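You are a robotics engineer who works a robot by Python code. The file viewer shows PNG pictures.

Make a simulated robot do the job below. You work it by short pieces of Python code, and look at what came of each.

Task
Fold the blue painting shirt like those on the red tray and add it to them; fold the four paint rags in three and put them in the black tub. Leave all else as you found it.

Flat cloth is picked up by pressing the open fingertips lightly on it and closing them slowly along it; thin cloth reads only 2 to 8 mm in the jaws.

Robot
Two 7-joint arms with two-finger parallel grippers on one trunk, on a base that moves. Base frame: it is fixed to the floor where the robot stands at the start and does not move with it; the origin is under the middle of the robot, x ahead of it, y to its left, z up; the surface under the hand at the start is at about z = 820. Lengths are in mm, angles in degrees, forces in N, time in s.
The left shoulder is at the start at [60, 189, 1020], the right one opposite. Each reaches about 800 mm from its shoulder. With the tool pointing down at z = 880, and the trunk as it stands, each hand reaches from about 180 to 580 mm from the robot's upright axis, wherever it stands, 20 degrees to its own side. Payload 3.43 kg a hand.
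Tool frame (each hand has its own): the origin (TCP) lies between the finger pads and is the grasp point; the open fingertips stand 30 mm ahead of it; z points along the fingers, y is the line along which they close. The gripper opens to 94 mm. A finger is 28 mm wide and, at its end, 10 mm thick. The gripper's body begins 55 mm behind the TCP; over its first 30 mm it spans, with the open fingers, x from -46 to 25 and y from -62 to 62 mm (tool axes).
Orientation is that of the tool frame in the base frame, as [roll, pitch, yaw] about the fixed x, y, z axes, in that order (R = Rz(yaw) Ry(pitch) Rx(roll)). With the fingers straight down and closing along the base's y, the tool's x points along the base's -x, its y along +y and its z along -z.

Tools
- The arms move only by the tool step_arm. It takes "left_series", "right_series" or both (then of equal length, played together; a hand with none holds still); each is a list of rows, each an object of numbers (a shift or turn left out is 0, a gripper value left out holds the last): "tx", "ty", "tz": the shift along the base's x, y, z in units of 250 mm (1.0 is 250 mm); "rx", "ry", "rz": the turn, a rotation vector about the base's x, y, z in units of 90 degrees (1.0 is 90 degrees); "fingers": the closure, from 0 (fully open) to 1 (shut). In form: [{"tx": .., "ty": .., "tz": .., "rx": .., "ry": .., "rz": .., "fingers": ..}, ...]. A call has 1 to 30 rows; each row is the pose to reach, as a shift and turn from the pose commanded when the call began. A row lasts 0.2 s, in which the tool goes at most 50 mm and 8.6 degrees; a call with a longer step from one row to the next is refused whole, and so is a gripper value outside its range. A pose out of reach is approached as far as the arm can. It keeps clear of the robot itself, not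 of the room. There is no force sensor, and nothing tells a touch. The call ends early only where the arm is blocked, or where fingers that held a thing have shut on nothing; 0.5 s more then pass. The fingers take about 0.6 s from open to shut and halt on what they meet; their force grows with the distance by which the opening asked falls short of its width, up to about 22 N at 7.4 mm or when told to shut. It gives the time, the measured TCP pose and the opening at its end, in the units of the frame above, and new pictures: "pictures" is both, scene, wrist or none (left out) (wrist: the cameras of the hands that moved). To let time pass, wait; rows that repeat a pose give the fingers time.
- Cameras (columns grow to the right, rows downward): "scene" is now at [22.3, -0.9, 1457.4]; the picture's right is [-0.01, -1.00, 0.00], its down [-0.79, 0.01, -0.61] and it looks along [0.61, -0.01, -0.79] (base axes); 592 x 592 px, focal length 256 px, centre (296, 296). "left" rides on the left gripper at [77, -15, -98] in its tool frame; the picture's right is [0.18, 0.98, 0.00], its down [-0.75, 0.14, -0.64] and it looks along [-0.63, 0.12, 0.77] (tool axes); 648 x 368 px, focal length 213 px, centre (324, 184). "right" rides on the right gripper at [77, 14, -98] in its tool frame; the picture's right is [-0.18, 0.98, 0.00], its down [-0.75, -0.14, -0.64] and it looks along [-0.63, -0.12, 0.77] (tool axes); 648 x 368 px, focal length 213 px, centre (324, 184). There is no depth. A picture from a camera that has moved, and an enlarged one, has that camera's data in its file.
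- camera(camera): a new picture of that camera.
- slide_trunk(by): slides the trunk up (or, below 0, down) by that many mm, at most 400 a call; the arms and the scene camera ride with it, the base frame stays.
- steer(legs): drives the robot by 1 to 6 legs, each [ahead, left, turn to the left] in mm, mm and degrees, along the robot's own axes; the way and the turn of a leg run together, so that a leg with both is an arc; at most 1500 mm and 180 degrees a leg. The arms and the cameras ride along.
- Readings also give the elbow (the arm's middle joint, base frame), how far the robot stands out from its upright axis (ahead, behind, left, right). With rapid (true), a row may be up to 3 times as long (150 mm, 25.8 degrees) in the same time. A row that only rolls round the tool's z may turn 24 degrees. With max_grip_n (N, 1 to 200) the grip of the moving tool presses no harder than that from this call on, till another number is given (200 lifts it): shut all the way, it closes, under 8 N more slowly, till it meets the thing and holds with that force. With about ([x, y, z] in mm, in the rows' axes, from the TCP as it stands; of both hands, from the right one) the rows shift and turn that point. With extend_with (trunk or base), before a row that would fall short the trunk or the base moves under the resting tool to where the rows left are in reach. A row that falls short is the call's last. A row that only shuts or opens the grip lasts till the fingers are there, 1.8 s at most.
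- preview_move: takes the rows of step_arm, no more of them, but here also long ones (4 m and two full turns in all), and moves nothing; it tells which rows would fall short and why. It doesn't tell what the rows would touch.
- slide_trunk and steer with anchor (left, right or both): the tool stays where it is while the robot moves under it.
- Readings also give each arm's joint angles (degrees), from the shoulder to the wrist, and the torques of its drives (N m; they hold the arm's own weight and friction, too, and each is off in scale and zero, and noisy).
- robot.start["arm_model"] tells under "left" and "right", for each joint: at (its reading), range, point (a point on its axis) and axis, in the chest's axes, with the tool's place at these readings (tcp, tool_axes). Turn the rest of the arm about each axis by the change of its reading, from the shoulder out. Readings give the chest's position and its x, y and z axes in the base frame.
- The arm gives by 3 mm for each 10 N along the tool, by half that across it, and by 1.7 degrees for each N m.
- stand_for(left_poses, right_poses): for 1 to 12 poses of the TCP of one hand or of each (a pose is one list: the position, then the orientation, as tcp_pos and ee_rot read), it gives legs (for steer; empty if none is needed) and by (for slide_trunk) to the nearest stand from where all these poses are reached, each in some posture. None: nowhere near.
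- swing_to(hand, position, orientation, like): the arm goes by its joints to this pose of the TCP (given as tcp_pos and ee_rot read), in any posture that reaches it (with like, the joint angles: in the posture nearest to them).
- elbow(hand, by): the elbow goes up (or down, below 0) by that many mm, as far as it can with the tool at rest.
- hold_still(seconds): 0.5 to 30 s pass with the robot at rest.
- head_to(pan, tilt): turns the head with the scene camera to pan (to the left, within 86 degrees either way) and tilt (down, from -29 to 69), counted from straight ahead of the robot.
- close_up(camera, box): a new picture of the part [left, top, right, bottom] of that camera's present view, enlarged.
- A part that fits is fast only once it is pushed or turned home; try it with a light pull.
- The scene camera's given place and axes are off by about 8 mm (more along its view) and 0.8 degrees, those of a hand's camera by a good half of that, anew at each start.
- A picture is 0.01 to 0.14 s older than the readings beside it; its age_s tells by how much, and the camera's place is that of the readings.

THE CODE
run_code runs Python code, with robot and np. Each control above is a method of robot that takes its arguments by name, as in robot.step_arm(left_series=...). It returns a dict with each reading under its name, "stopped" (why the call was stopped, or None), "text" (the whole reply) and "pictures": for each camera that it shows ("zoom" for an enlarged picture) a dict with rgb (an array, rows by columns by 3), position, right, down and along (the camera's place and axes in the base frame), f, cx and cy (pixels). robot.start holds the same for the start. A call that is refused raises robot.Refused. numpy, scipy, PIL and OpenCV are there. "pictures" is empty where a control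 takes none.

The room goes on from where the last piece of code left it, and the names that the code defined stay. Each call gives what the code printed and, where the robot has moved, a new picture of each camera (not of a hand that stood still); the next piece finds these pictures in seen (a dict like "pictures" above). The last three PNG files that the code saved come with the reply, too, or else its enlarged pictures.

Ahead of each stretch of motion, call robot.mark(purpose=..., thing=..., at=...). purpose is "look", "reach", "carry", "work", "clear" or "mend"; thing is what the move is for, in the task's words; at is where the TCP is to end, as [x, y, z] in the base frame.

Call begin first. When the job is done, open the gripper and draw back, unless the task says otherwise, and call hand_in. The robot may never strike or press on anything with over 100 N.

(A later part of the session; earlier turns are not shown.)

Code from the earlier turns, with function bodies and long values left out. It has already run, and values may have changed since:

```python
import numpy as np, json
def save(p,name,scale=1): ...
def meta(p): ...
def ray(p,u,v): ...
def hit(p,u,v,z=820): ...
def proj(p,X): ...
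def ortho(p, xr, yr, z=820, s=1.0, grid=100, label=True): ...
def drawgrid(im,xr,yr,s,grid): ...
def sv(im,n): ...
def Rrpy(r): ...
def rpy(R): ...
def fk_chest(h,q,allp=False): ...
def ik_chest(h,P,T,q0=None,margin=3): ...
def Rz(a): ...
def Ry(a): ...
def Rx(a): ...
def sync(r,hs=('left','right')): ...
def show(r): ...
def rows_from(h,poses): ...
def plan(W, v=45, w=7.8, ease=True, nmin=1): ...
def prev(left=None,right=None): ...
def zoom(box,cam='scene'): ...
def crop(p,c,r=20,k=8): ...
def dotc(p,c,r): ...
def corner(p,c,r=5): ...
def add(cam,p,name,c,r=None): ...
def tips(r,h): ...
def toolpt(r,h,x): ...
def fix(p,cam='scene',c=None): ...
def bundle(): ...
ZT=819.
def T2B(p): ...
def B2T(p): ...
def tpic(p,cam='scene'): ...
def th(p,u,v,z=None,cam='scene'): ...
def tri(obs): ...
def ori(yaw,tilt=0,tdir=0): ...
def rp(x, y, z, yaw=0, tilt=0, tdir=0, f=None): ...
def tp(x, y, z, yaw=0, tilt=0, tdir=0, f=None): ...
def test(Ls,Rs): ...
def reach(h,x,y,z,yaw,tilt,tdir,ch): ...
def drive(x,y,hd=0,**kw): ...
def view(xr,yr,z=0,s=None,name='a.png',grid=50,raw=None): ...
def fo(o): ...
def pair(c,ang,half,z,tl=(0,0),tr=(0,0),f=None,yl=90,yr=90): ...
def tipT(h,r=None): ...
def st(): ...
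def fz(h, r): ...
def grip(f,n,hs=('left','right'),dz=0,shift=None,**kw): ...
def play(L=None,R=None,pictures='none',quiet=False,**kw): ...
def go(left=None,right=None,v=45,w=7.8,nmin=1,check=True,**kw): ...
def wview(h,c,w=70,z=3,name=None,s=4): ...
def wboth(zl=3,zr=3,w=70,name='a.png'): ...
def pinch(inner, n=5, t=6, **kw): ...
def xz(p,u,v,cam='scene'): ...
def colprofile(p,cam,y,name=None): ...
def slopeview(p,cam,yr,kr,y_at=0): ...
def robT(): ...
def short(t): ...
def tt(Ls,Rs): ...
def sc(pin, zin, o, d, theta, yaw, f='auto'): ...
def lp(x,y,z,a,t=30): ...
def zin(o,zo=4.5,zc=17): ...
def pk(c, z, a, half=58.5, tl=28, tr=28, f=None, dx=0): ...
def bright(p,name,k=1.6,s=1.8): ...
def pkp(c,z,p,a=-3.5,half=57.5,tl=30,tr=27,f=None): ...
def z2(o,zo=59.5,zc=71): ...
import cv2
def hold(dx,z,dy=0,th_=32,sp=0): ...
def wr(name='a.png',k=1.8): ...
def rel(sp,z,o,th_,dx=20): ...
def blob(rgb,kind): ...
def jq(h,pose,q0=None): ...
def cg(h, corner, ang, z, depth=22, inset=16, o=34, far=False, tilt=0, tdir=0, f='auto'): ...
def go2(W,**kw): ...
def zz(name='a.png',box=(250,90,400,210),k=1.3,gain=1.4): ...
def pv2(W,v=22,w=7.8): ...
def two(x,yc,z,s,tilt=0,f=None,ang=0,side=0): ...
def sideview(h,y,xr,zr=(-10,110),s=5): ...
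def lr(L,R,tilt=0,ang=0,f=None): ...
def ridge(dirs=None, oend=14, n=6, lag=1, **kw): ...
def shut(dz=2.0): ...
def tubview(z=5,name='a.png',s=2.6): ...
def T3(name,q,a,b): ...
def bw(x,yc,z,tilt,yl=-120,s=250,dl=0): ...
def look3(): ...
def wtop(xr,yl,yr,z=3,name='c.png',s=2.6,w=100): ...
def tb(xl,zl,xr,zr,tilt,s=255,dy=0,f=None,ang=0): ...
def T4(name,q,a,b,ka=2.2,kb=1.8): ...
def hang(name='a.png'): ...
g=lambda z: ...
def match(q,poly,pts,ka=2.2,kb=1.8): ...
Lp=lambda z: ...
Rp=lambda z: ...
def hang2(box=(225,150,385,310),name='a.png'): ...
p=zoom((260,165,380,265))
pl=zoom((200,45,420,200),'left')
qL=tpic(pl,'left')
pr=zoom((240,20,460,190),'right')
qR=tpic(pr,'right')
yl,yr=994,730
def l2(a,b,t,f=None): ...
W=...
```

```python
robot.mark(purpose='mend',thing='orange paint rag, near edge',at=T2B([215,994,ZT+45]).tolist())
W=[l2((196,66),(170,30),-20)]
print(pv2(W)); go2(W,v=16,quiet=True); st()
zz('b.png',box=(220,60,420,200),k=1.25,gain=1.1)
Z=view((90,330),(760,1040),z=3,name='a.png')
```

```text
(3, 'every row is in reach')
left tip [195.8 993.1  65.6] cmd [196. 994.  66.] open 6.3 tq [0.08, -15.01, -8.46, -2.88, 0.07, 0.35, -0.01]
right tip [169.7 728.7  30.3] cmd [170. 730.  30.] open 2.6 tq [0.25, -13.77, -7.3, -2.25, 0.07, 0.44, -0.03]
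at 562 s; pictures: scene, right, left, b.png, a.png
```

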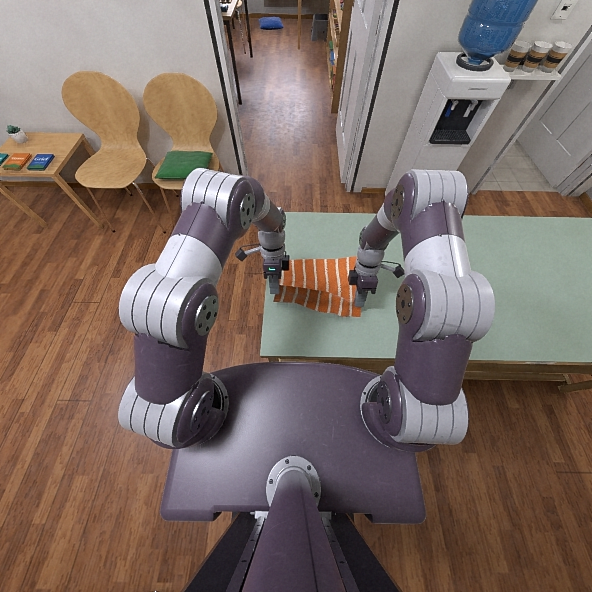

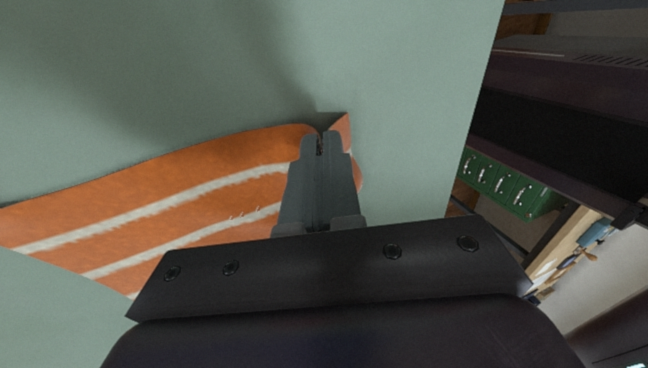

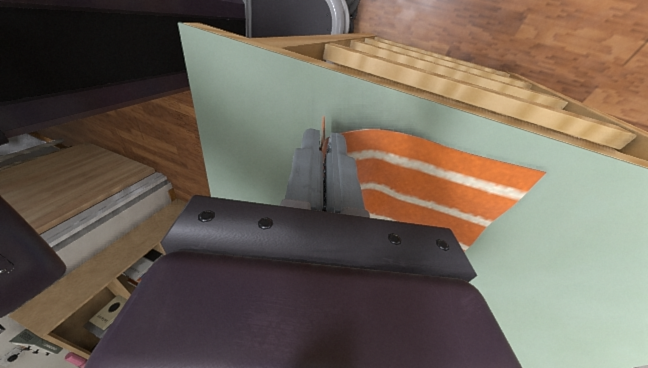

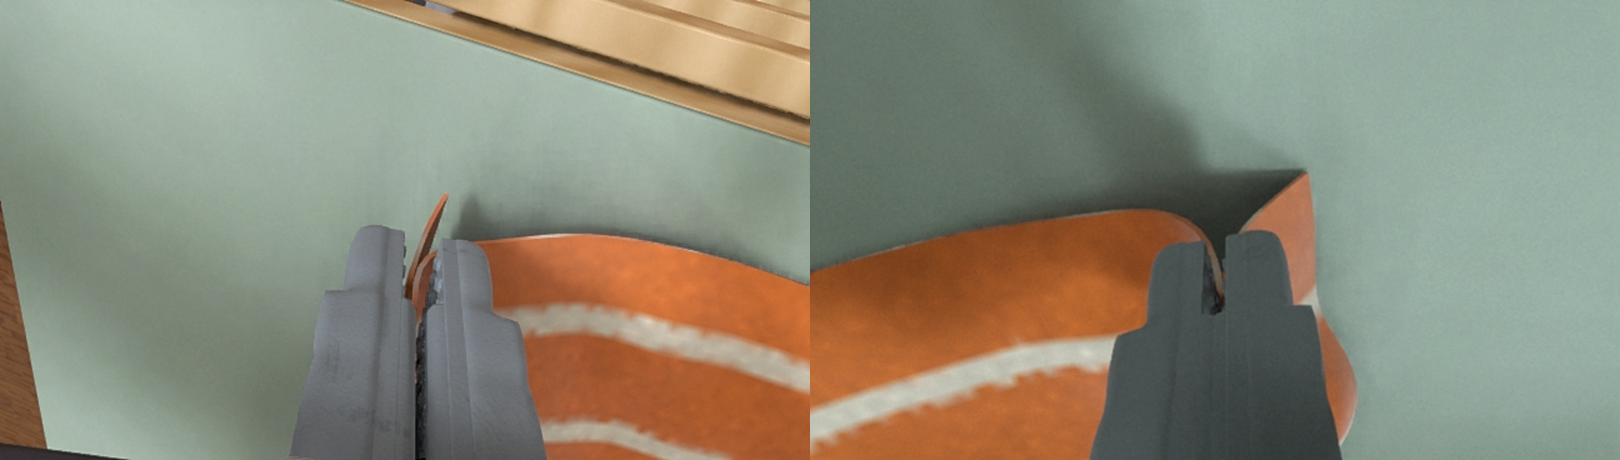

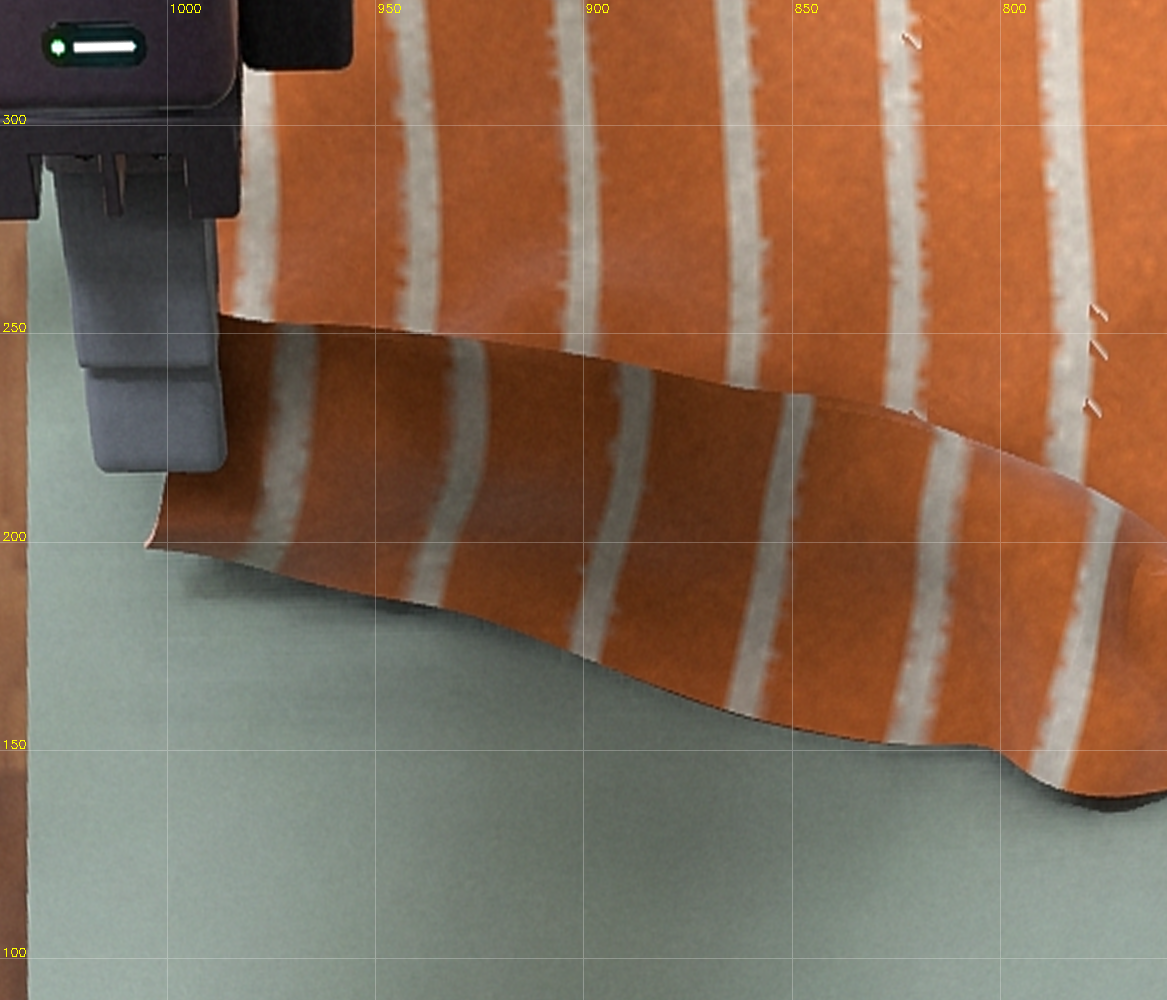

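```python
robot.mark(purpose='work',thing='orange paint rag, lay it flat',at=T2B([215,863,ZT+75]).tolist())
W=[l2((203,47),(172,26),-20),l2((226,24),(179,17),-16),l2((226,14),(179,13),-12),l2((203,13),(166,13),-8)]
print(pv2(W)); go2(W,v=16,quiet=True)
W=[l2((198,14),(162,14),-6,fo(26)),l2((204,52),(176,48),-2,fo(44)),l2((218,52),(192,48),0,fo(70))]
go2(W,v=22,quiet=True); st()
wtop((90,410),995,725,z=2,name='a.png',s=3,w=70)
Z=view((90,430),(660,1040),z=3,name='b.png')
zz('c.png',box=(190,50,460,210),k=1.25,gain=1.1)
```

```text
(6, 'every row is in reach')
left tip [218.6 993.   51.4] cmd [218. 994.  52.] open 70.6 tq [0.01, -13.8, -8.25, -2.68, -0.05, -0.12, -0.03]
right tip [192.1 729.6  48.5] cmd [192. 730.  48.] open 70.3 tq [-0.11, -12.18, -7.04, -2.25, 0.11, 0.06, -0.06]
at 567 s; pictures: scene, right, left, a.png, b.png, c.png
```

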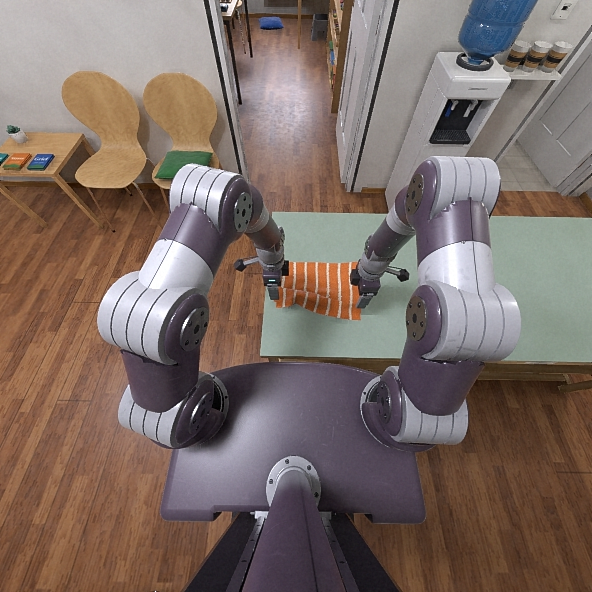

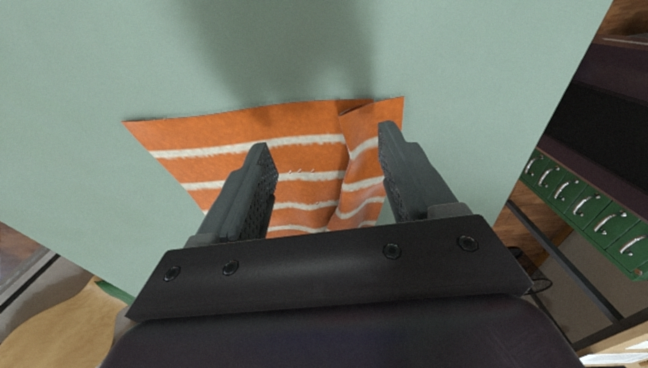

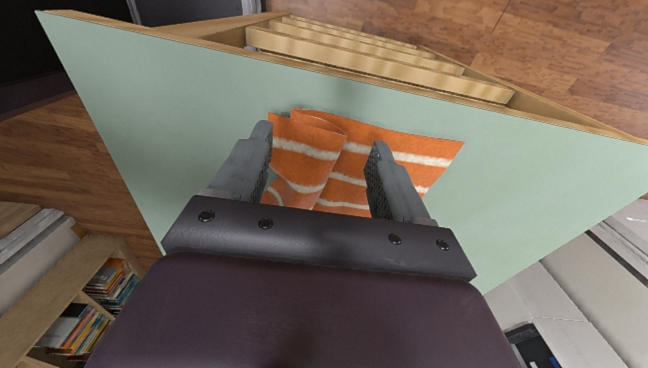

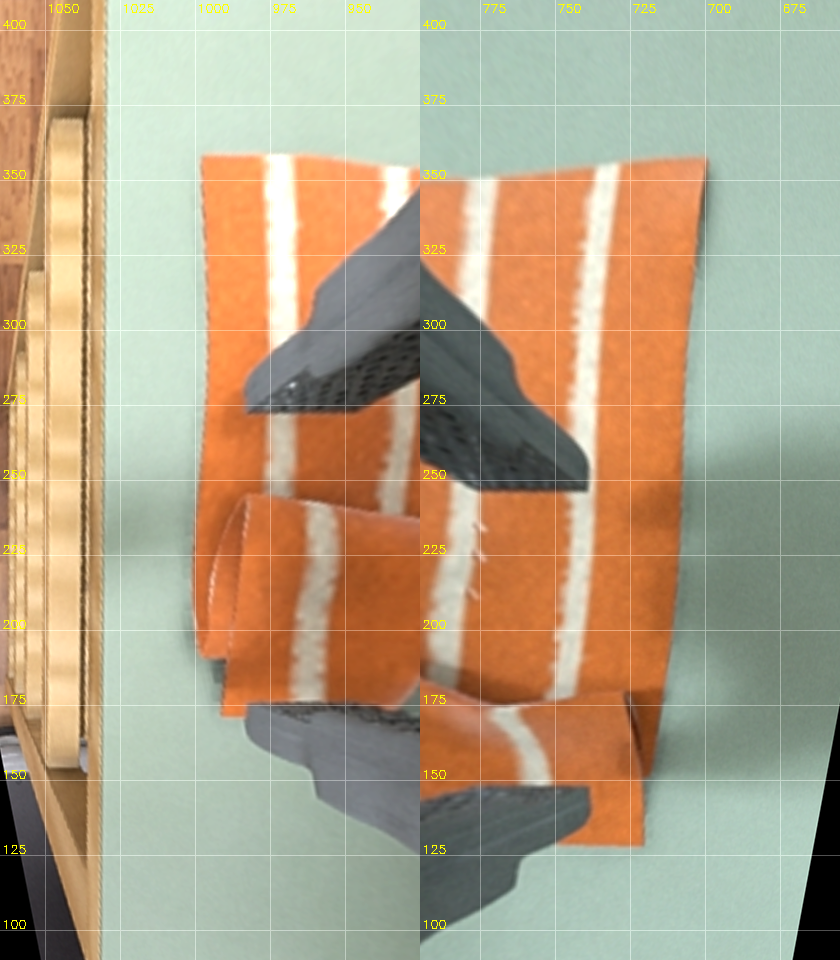

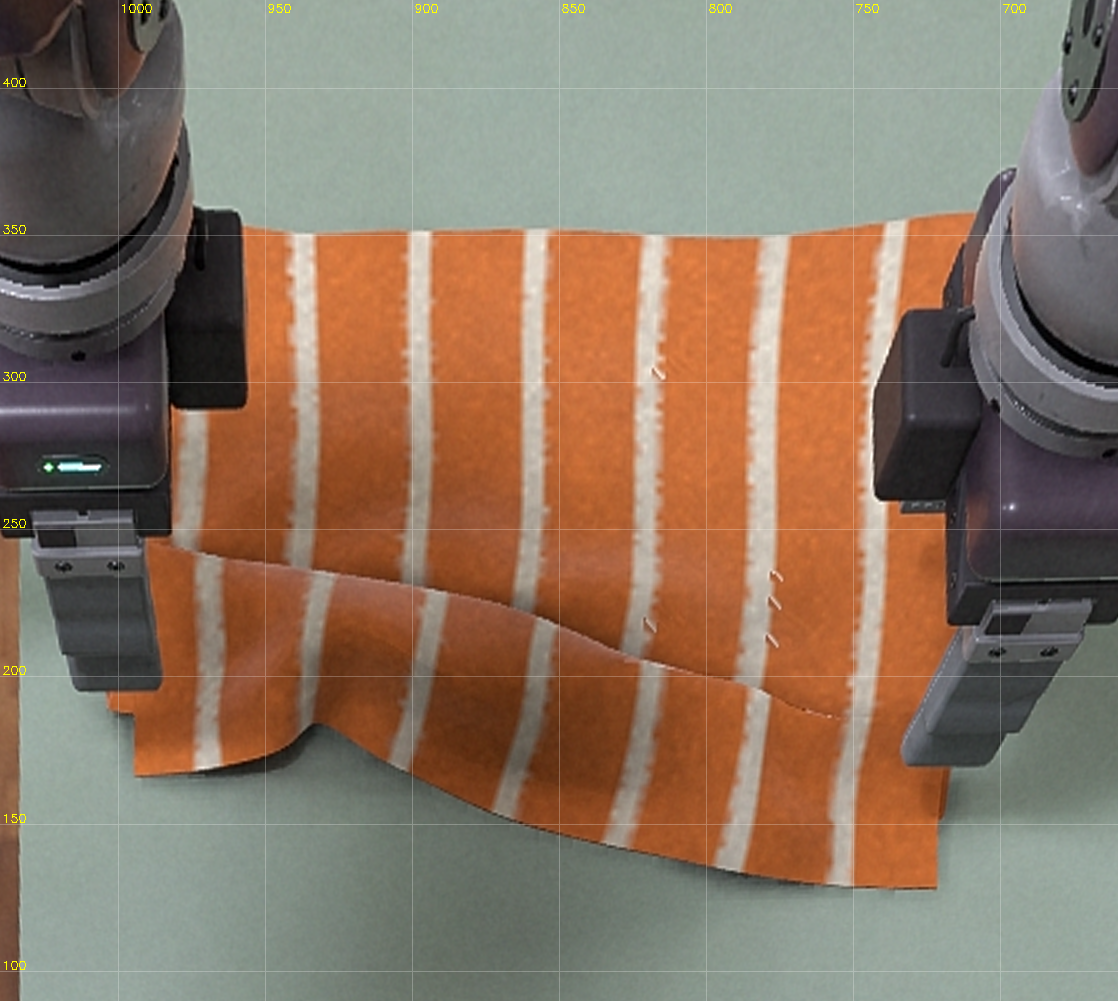

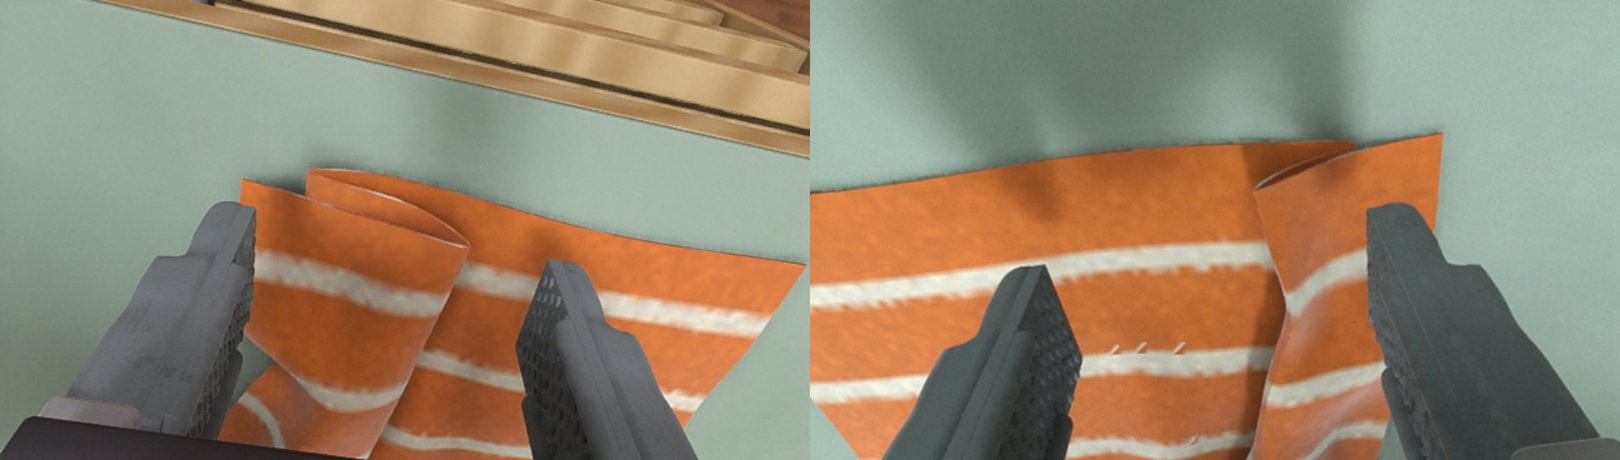

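```python
robot.mark(purpose='work',thing='orange paint rag, smooth it flat',at=T2B([72,860,ZT+32]).tolist())
def l3(a,b,f=None,t=0): return (tp(a[0],a[1],a[2],-90,abs(t),0 if t>=0 else 180,f),tp(b[0],b[1],b[2],90,abs(t),0 if t>=0 else 180,f))
W=[l3((183,979,30),(145,735,28),fo(8)),l3((176,976,10),(136,736,10),fo(4)),l3((176,976,2),(136,736,2),fo(4))]
print(pv2(W)); go2(W,v=25,quiet=True); st()
W=[l3((72,984,1.6),(74,738,1.6))]
print(pv2(W)); go2(W,v=20,quiet=True); st()
W=[l3((76,984,22),(78,738,22),fo(20),-1),l3((150,984,26),(150,734,26),fo(66))]
print(pv2(W)); go2(W,v=30,quiet=True); st()
wtop((30,380),995,725,z=2,name='a.png',s=2.8,w=70)
Z=view((30,400),(660,1040),z=3,name='b.png')
zz('c.png',box=(190,50,460,210),k=1.25,gain=1.1)
```

```text
(5, 'every row is in reach')
left tip [176.  975.4   4.1] cmd [176. 976.   2.] open 3.0 tq [0.9, -10.16, -5.94, -1.84, 0.0, -0.38, -0.11]
right tip [135.9 735.2   4.2] cmd [136. 736.   2.] open 4.3 tq [0.17, -9.23, -4.65, -0.99, 0.08, 0.09, -0.02]
(6, 'every row is in reach')
left tip [ 73.  982.9   3.6] cmd [ 72.  984.    1.6] open 4.0 tq [0.04, -7.55, -4.94, 0.26, 0.03, 0.36, -0.09]
right tip [ 74.  737.1   3.4] cmd [ 74.  738.    1.6] open 4.3 tq [0.51, -7.25, -4.64, 0.17, 0.05, 0.23, -0.05]
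(6, 'every row is in reach')
left tip [150.1 983.4  26.1] cmd [150. 984.  26.] open 66.0 tq [0.13, -11.92, -7.57, -1.96, -0.05, -0.14, -0.04]
right tip [150.2 733.4  26.7] cmd [150. 734.  26.] open 66.7 tq [0.18, -11.02, -6.39, -1.34, 0.03, -0.03, -0.03]
at 572 s; pictures: scene, right, left, a.png, b.png, c.png
```

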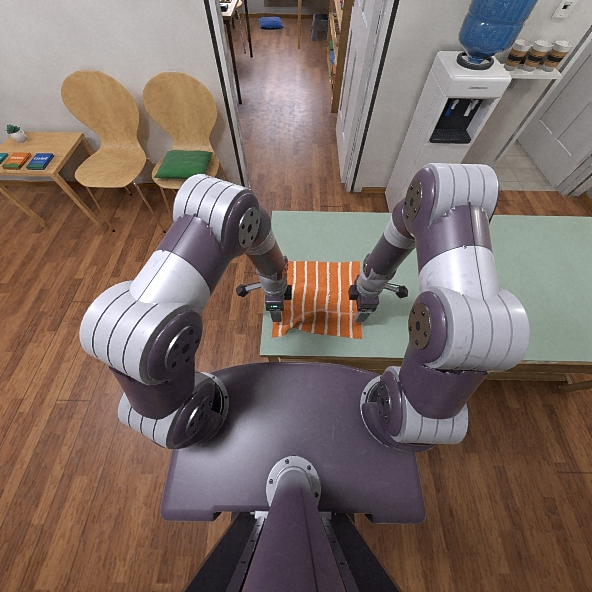

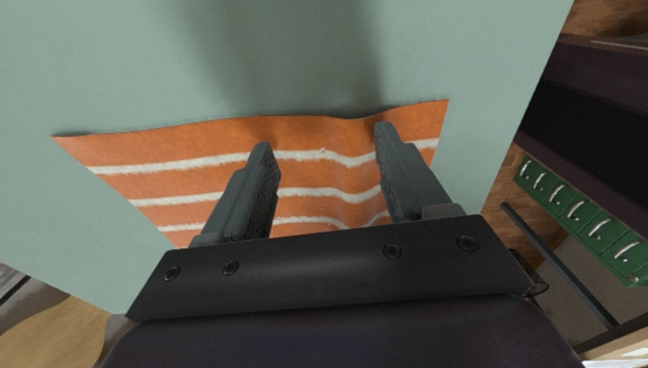

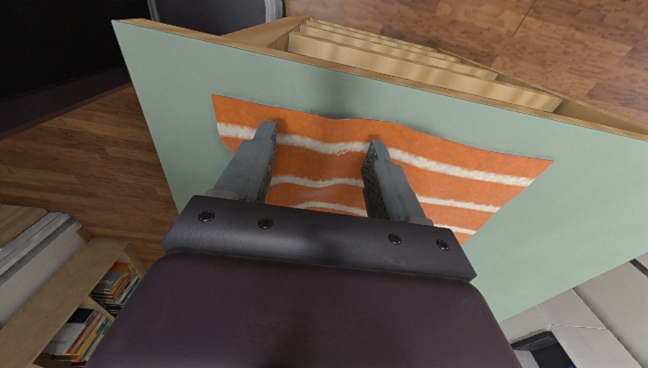

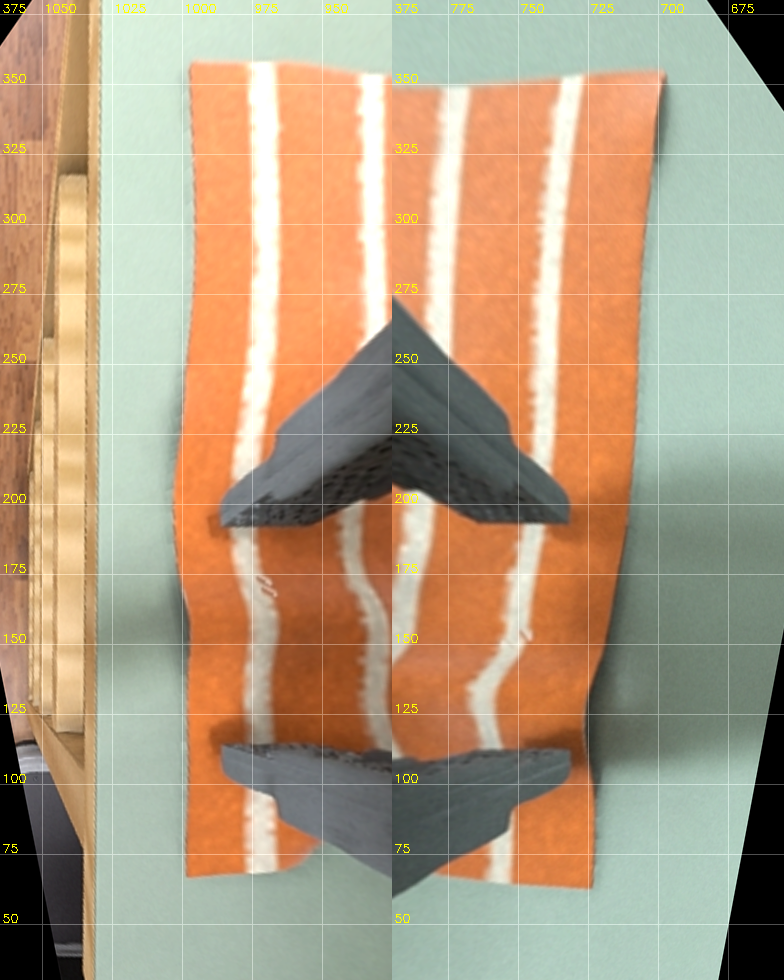

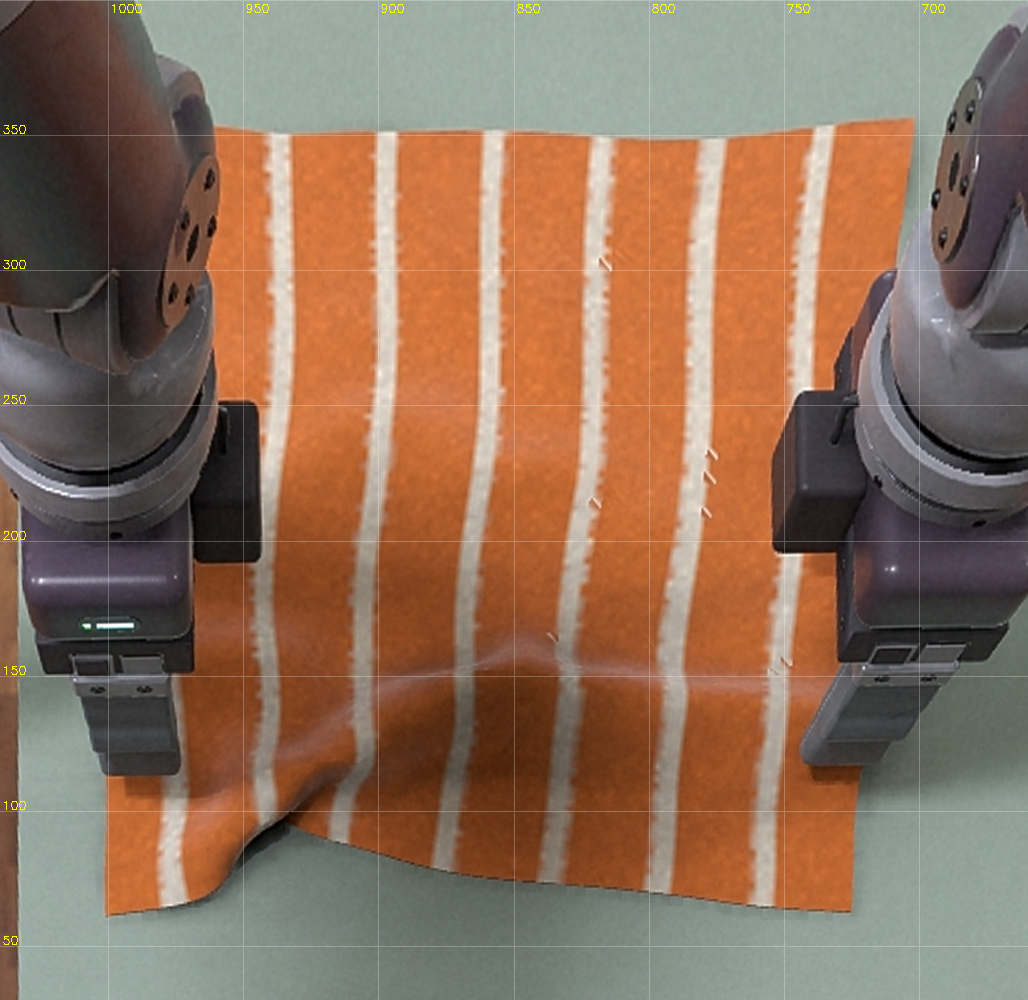

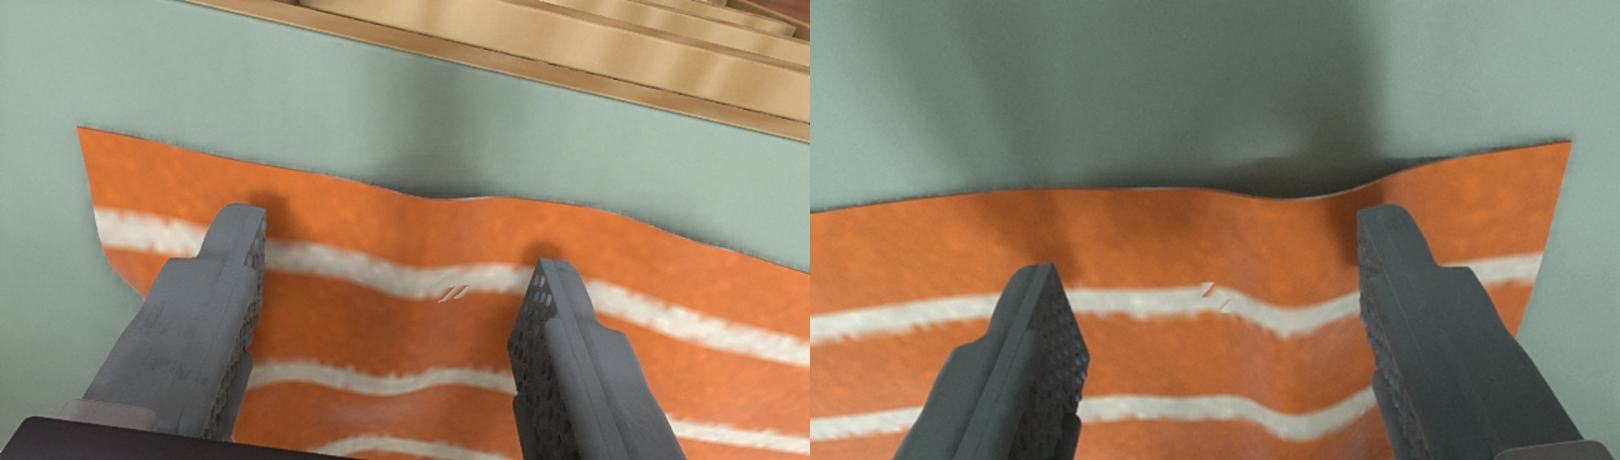

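```python
robot.mark(purpose='reach',thing='orange paint rag, first fold line',at=T2B([158,858,ZT+32]).tolist())
Lp=lambda z,f=fo(66): tp(157,985.5,z,-89,0,0,f)
Rp=lambda z,f=fo(66): tp(162,732.5,z,84,0.2,174,f)
go2([(Lp(16),Rp(18)),(Lp(7),Rp(7))],v=14,quiet=True)
go2([(Lp(1.2),Rp(1.0))],v=5,quiet=True); st()
try: ridge(None,oend=36,n=6,quiet=True)
except RuntimeError as e: print(e)
st()
zz('a.png',box=(235,75,415,200),k=1.25,gain=1.1)
```

```text
left tip [156.8 984.5   4. ] cmd [157.  985.5   1.2] open 66.0 tq [1.18, -8.75, -5.7, -1.26, 0.0, 0.08, -0.13]
right tip [161.9 731.6   3.6] cmd [162.  732.5   1. ] open 66.3 tq [-0.07, -8.4, -5.02, -1.18, 0.02, 0.07, -0.03]
left tip [156.8 984.7   4. ] cmd [157.  985.5   1.2] open 36.0 tq [0.04, -9.44, -5.87, -1.46, 0.08, -0.15, -0.07]
right tip [162.2 731.7   3.6] cmd [162.  732.5   1. ] open 35.6 tq [0.26, -9.09, -5.05, -1.14, 0.07, -0.03, -0.08]
at 577 s; pictures: scene, right, left, a.png
```

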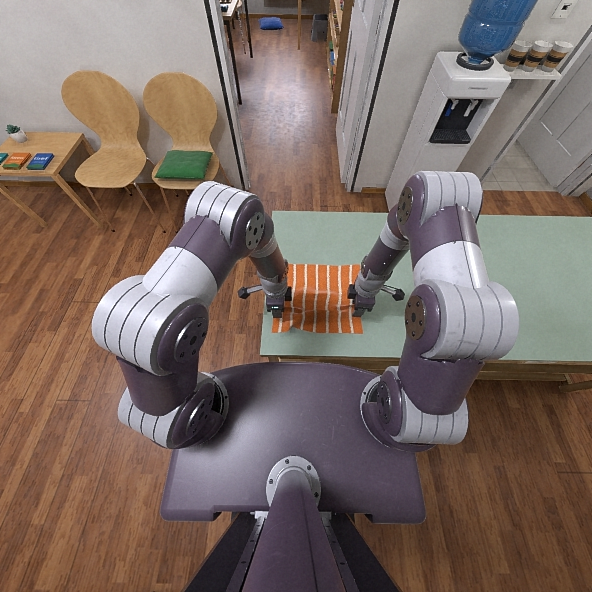

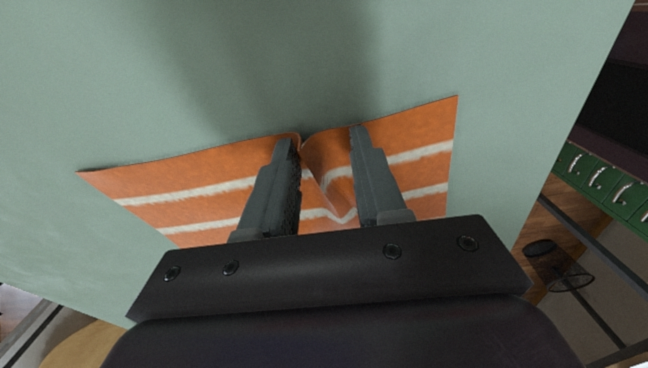

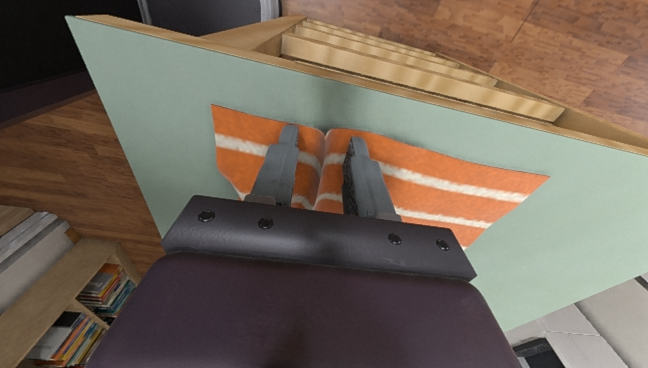

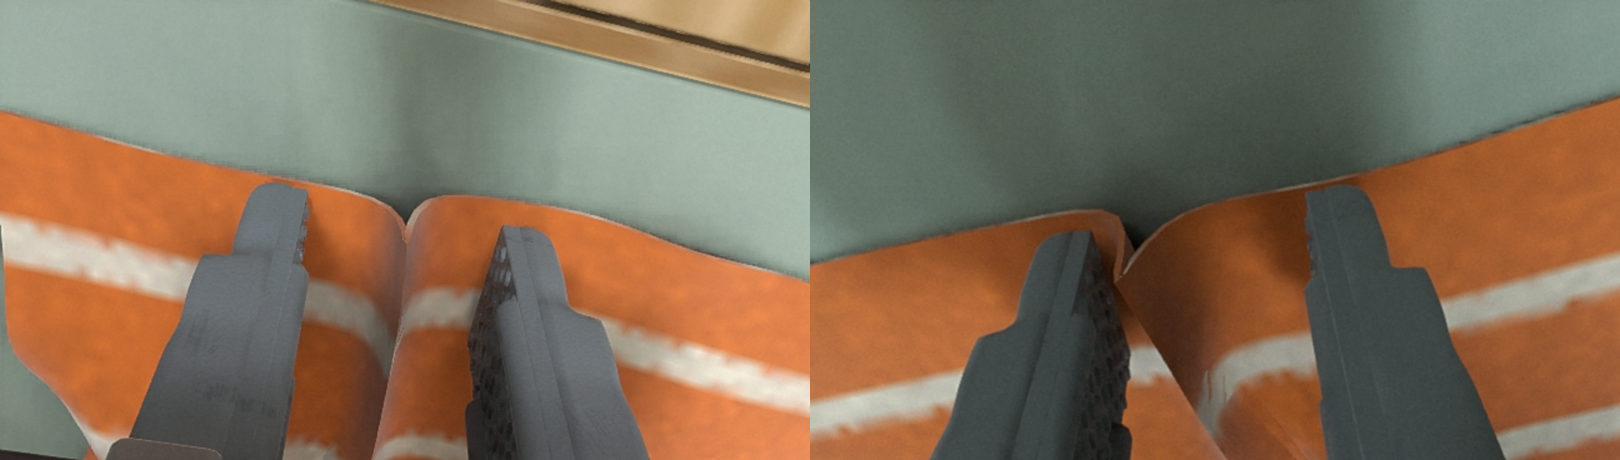

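```python
L=[Lp(z,fo(o)) for z,o in((2.4,29),(3.2,22),(3.8,15),(4,8),(4.5,0),(6,0))]
R=[tp(162+dx,732.5,z,84,0.2,174,fo(o)) for dx,z,o in((1,2.0,29),(2,2.8,22),(3,3.4,15),(3,3.6,8),(3,4.2,0),(3,6,0))]
try: play(L,R,quiet=True)
except RuntimeError as e: print(e)
st(); zz('b.png',box=(250,90,400,200),k=1.25,gain=1.1)
robot.mark(purpose='work',thing='orange paint rag, first fold',at=T2B([400,920,ZT+325]).tolist())
W=[two(170,860,70,256,2),two(215,870,170,258,12),two(300,895,258,260,24),two(400,922,300,261,32)]
print(pv2(W)); go2(W,v=30,quiet=True); st()
p=zoom((235,150,365,260)); qZ=tpic(p); sv(np.clip(cv2.resize(p['rgb'],None,fx=2.2,fy=2.2,interpolation=cv2.INTER_CUBIC)*1.2,0,255).astype(np.uint8),'a.png')
pl=zoom((210,40,410,180),'left'); qL=tpic(pl,'left'); pr=zoom((250,35,450,175),'right'); qR=tpic(pr,'right')
sv(np.vstack([np.clip(cv2.resize(q['rgb'],None,fx=1.8,fy=1.8,interpolation=cv2.INTER_CUBIC)*1.25,0,255).astype(np.uint8) for q in(pl,pr)]),'c.png')
```

```text
left tip [157.4 984.7   6.2] cmd [157.  985.5   6. ] open 2.6 tq [0.37, -11.73, -7.81, -2.23, -0.02, -0.02, -0.04]
right tip [164.6 731.7   6.2] cmd [165.  732.5   6. ] open 2.6 tq [0.36, -11.11, -6.73, -1.58, 0.06, 0.16, -0.04]
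(20, 'every row is in reach')
left tip [ 400.3 1052.2  300.1] cmd [ 400.  1052.5  300. ] open 2.6 tq [0.16, -13.61, -9.95, -5.37, -0.14, -0.79, -0.04]
right tip [400.3 790.8 300.4] cmd [400.  791.5 300. ] open 2.6 tq [0.4, -13.4, -8.93, -5.15, -0.1, -0.69, -0.04]
at 584 s; pictures: scene, right, left, b.png, a.png, c.png
```

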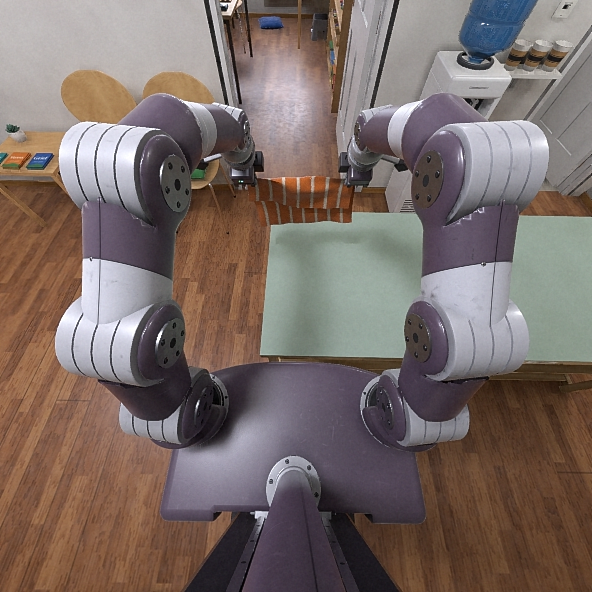

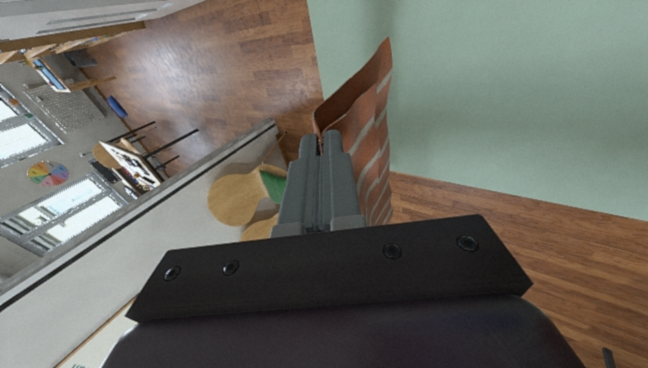

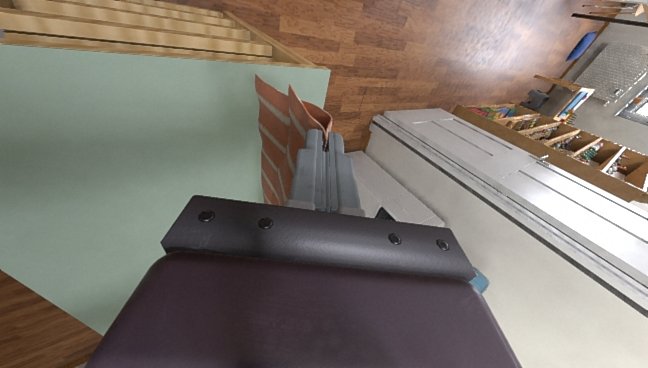

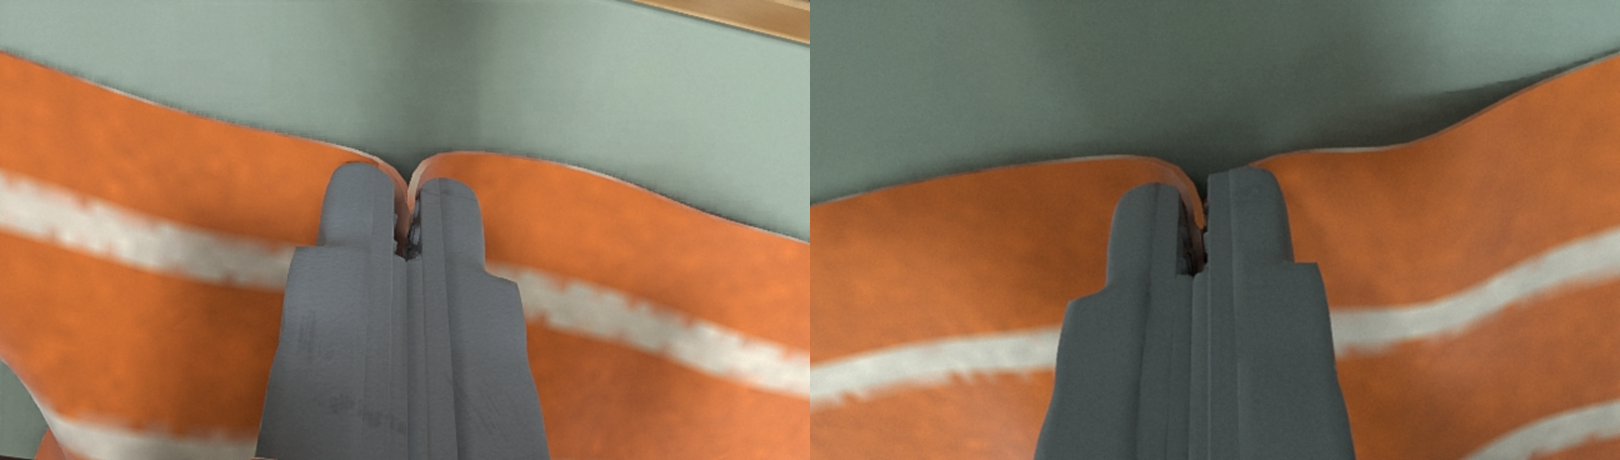

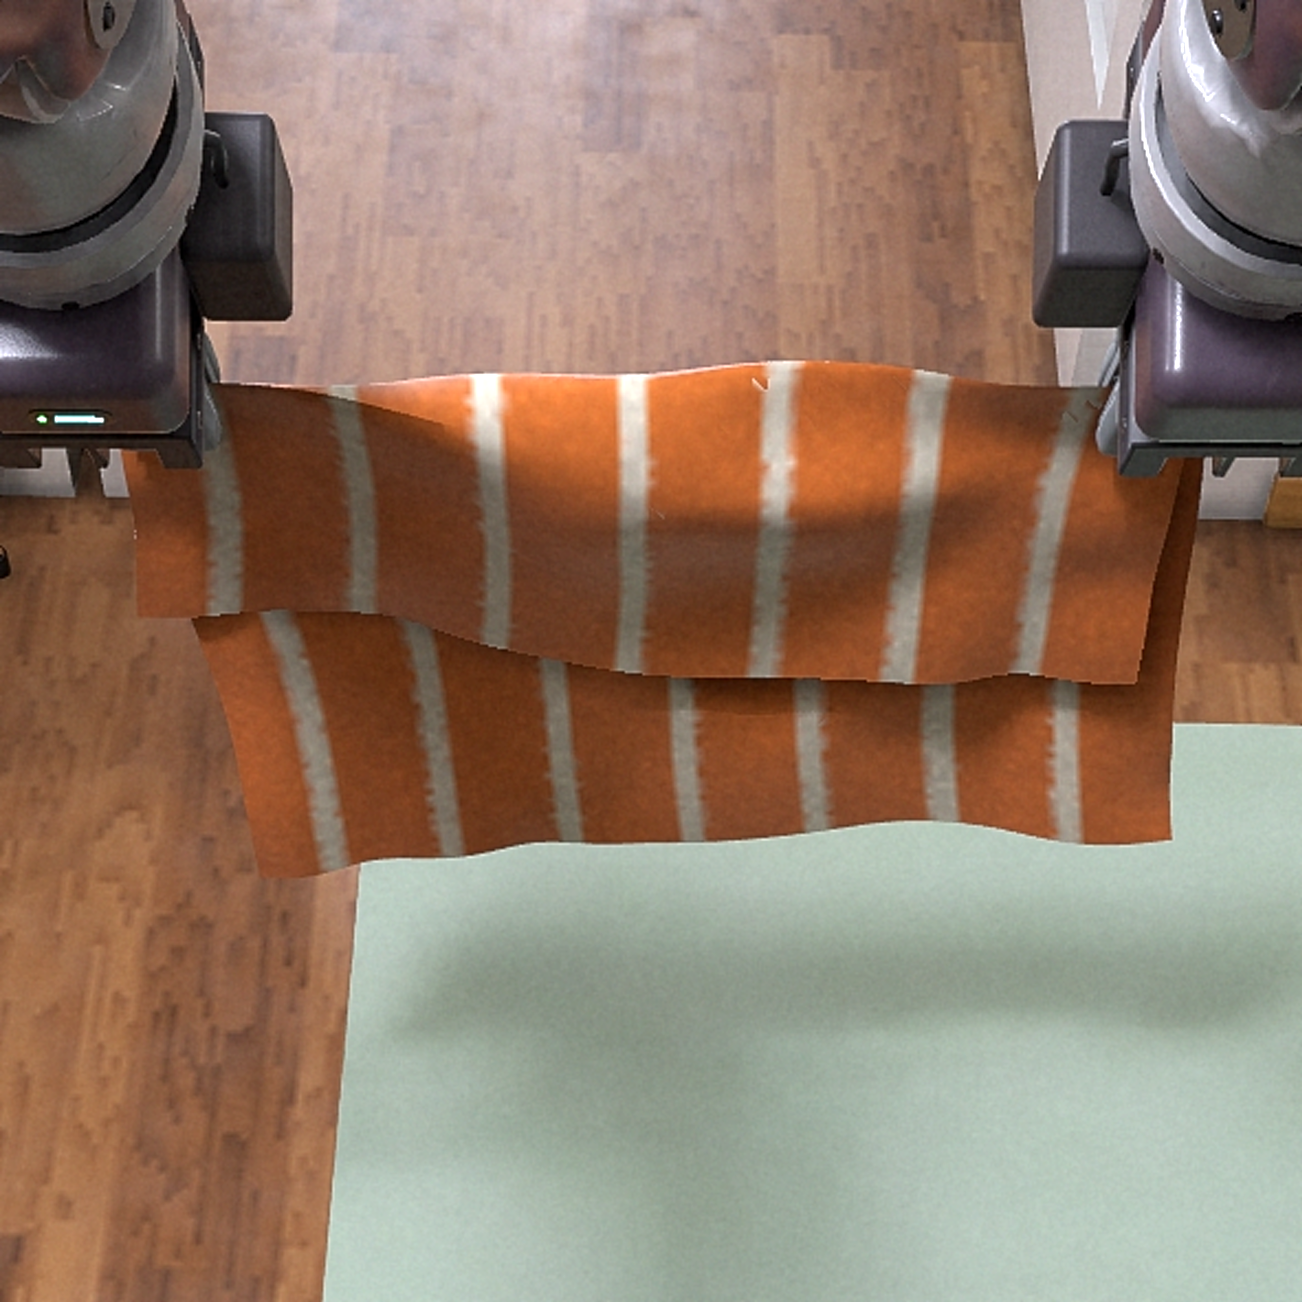

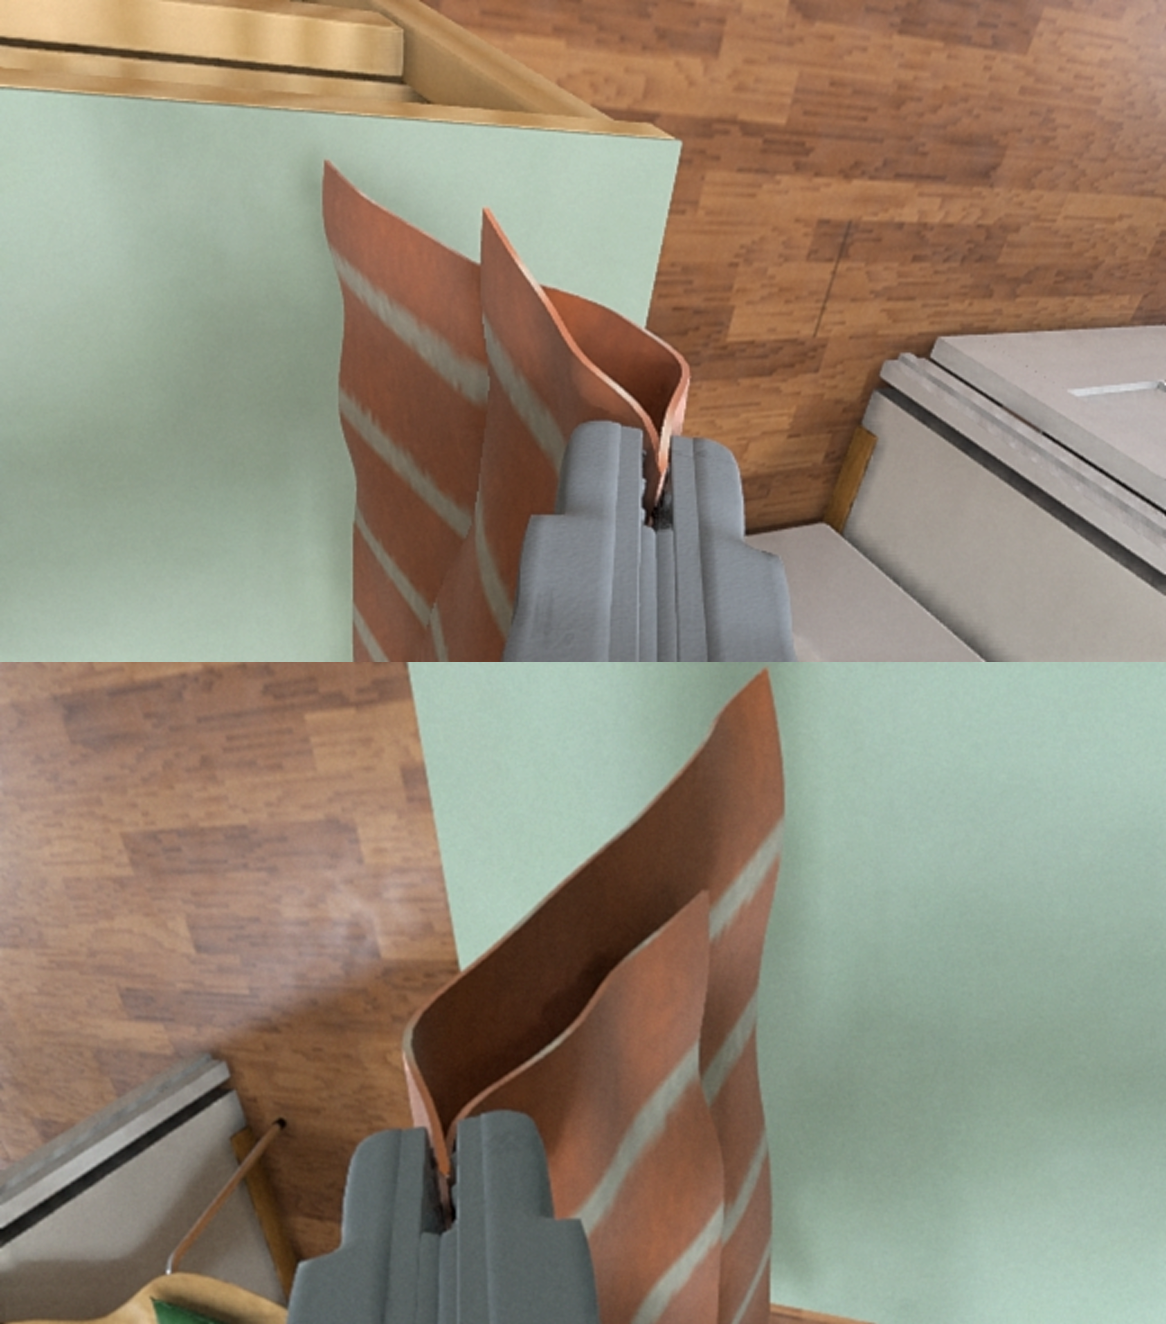

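```python
T4('hem L',qL,(327,160),(259,876),1.8,2.2)
T4('flap L',qL,(485,209),(139,616),1.8,2.2)
T4('hem R',qR,(766,8),(1171,838),1.8,2.2)
T4('flap R',qR,(708,228),(1137,683),1.8,2.2)
T4('hem s7',qR,(780,170),(1068,843),1.8,2.2)
T4('hem s3',qL,(356,515),(570,842),1.8,2.2)
robot.mark(purpose='carry',thing='orange paint rag to the black tub',at=T2B([400,-450,ZT+325]).tolist())
r=drive(-216,-452); st()
Z=view((330,620),(-680,-250),z=45,name='a.png',raw='b.png'); qZ=tpic(Z)
wr('c.png',1.8)
qL=tpic(robot.camera(camera='left')['pictures']['left'],'left'); qR=tpic(robot.camera(camera='right')['pictures']['right'],'right')
```

```text
hem L [ 414.4 1049.2  108. ] [array([-6.5, -8.8]), array([ 4.5, -4.3])]
flap L [ 408.  1072.6  220.4] [array([-6.6, -8.2]), array([ 3.1, -4. ])]
hem R [414.4 753.6 130.5] [array([ 4.2, -7.2]), array([-2.9, -2.3])]
flap R [400.1 778.  205.9] [array([ 0.8, -1. ]), array([-0.4, -0.4])]
hem s7 [410.5 787.3 131.4] [array([ 3.7, -5. ]), array([-2.3, -2.3])]
hem s3 [416.6 945.6 125.4] [array([-6.5, -5.6]), array([ 3.7, -5.8])]
t 591.1 stop None | base [39.5, -458.8, -10.8] chest z 1153.5
  left [650.9, -447.4, 1144.0] [147.9, 0.2, 79.2] open 2.6 q [-8.0, 17.2, 22.7, 75.6, -7.8, 32.7, -76.4]
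  right [601.6, -703.6, 1144.6] [-147.9, -0.1, -100.9] open 2.6 q [-7.4, 20.4, 15.7, 80.6, -7.6, 31.5, -77.3]
table pose [-229.  -446.    -1.2]
left tip [ 389.1 -331.6  299.6] cmd [ 389.1 -331.6  299.6] open 2.6 tq [0.34, -13.29, -10.18, -5.6, -0.05, -0.73, -0.11]
right tip [ 383.7 -592.5  300.2] cmd [ 383.7 -592.5  300.2] open 2.6 tq [0.23, -12.85, -9.13, -5.54, -0.12, -0.61, -0.01]
at 591 s; pictures: scene, right, left, a.png, b.png, c.png
```

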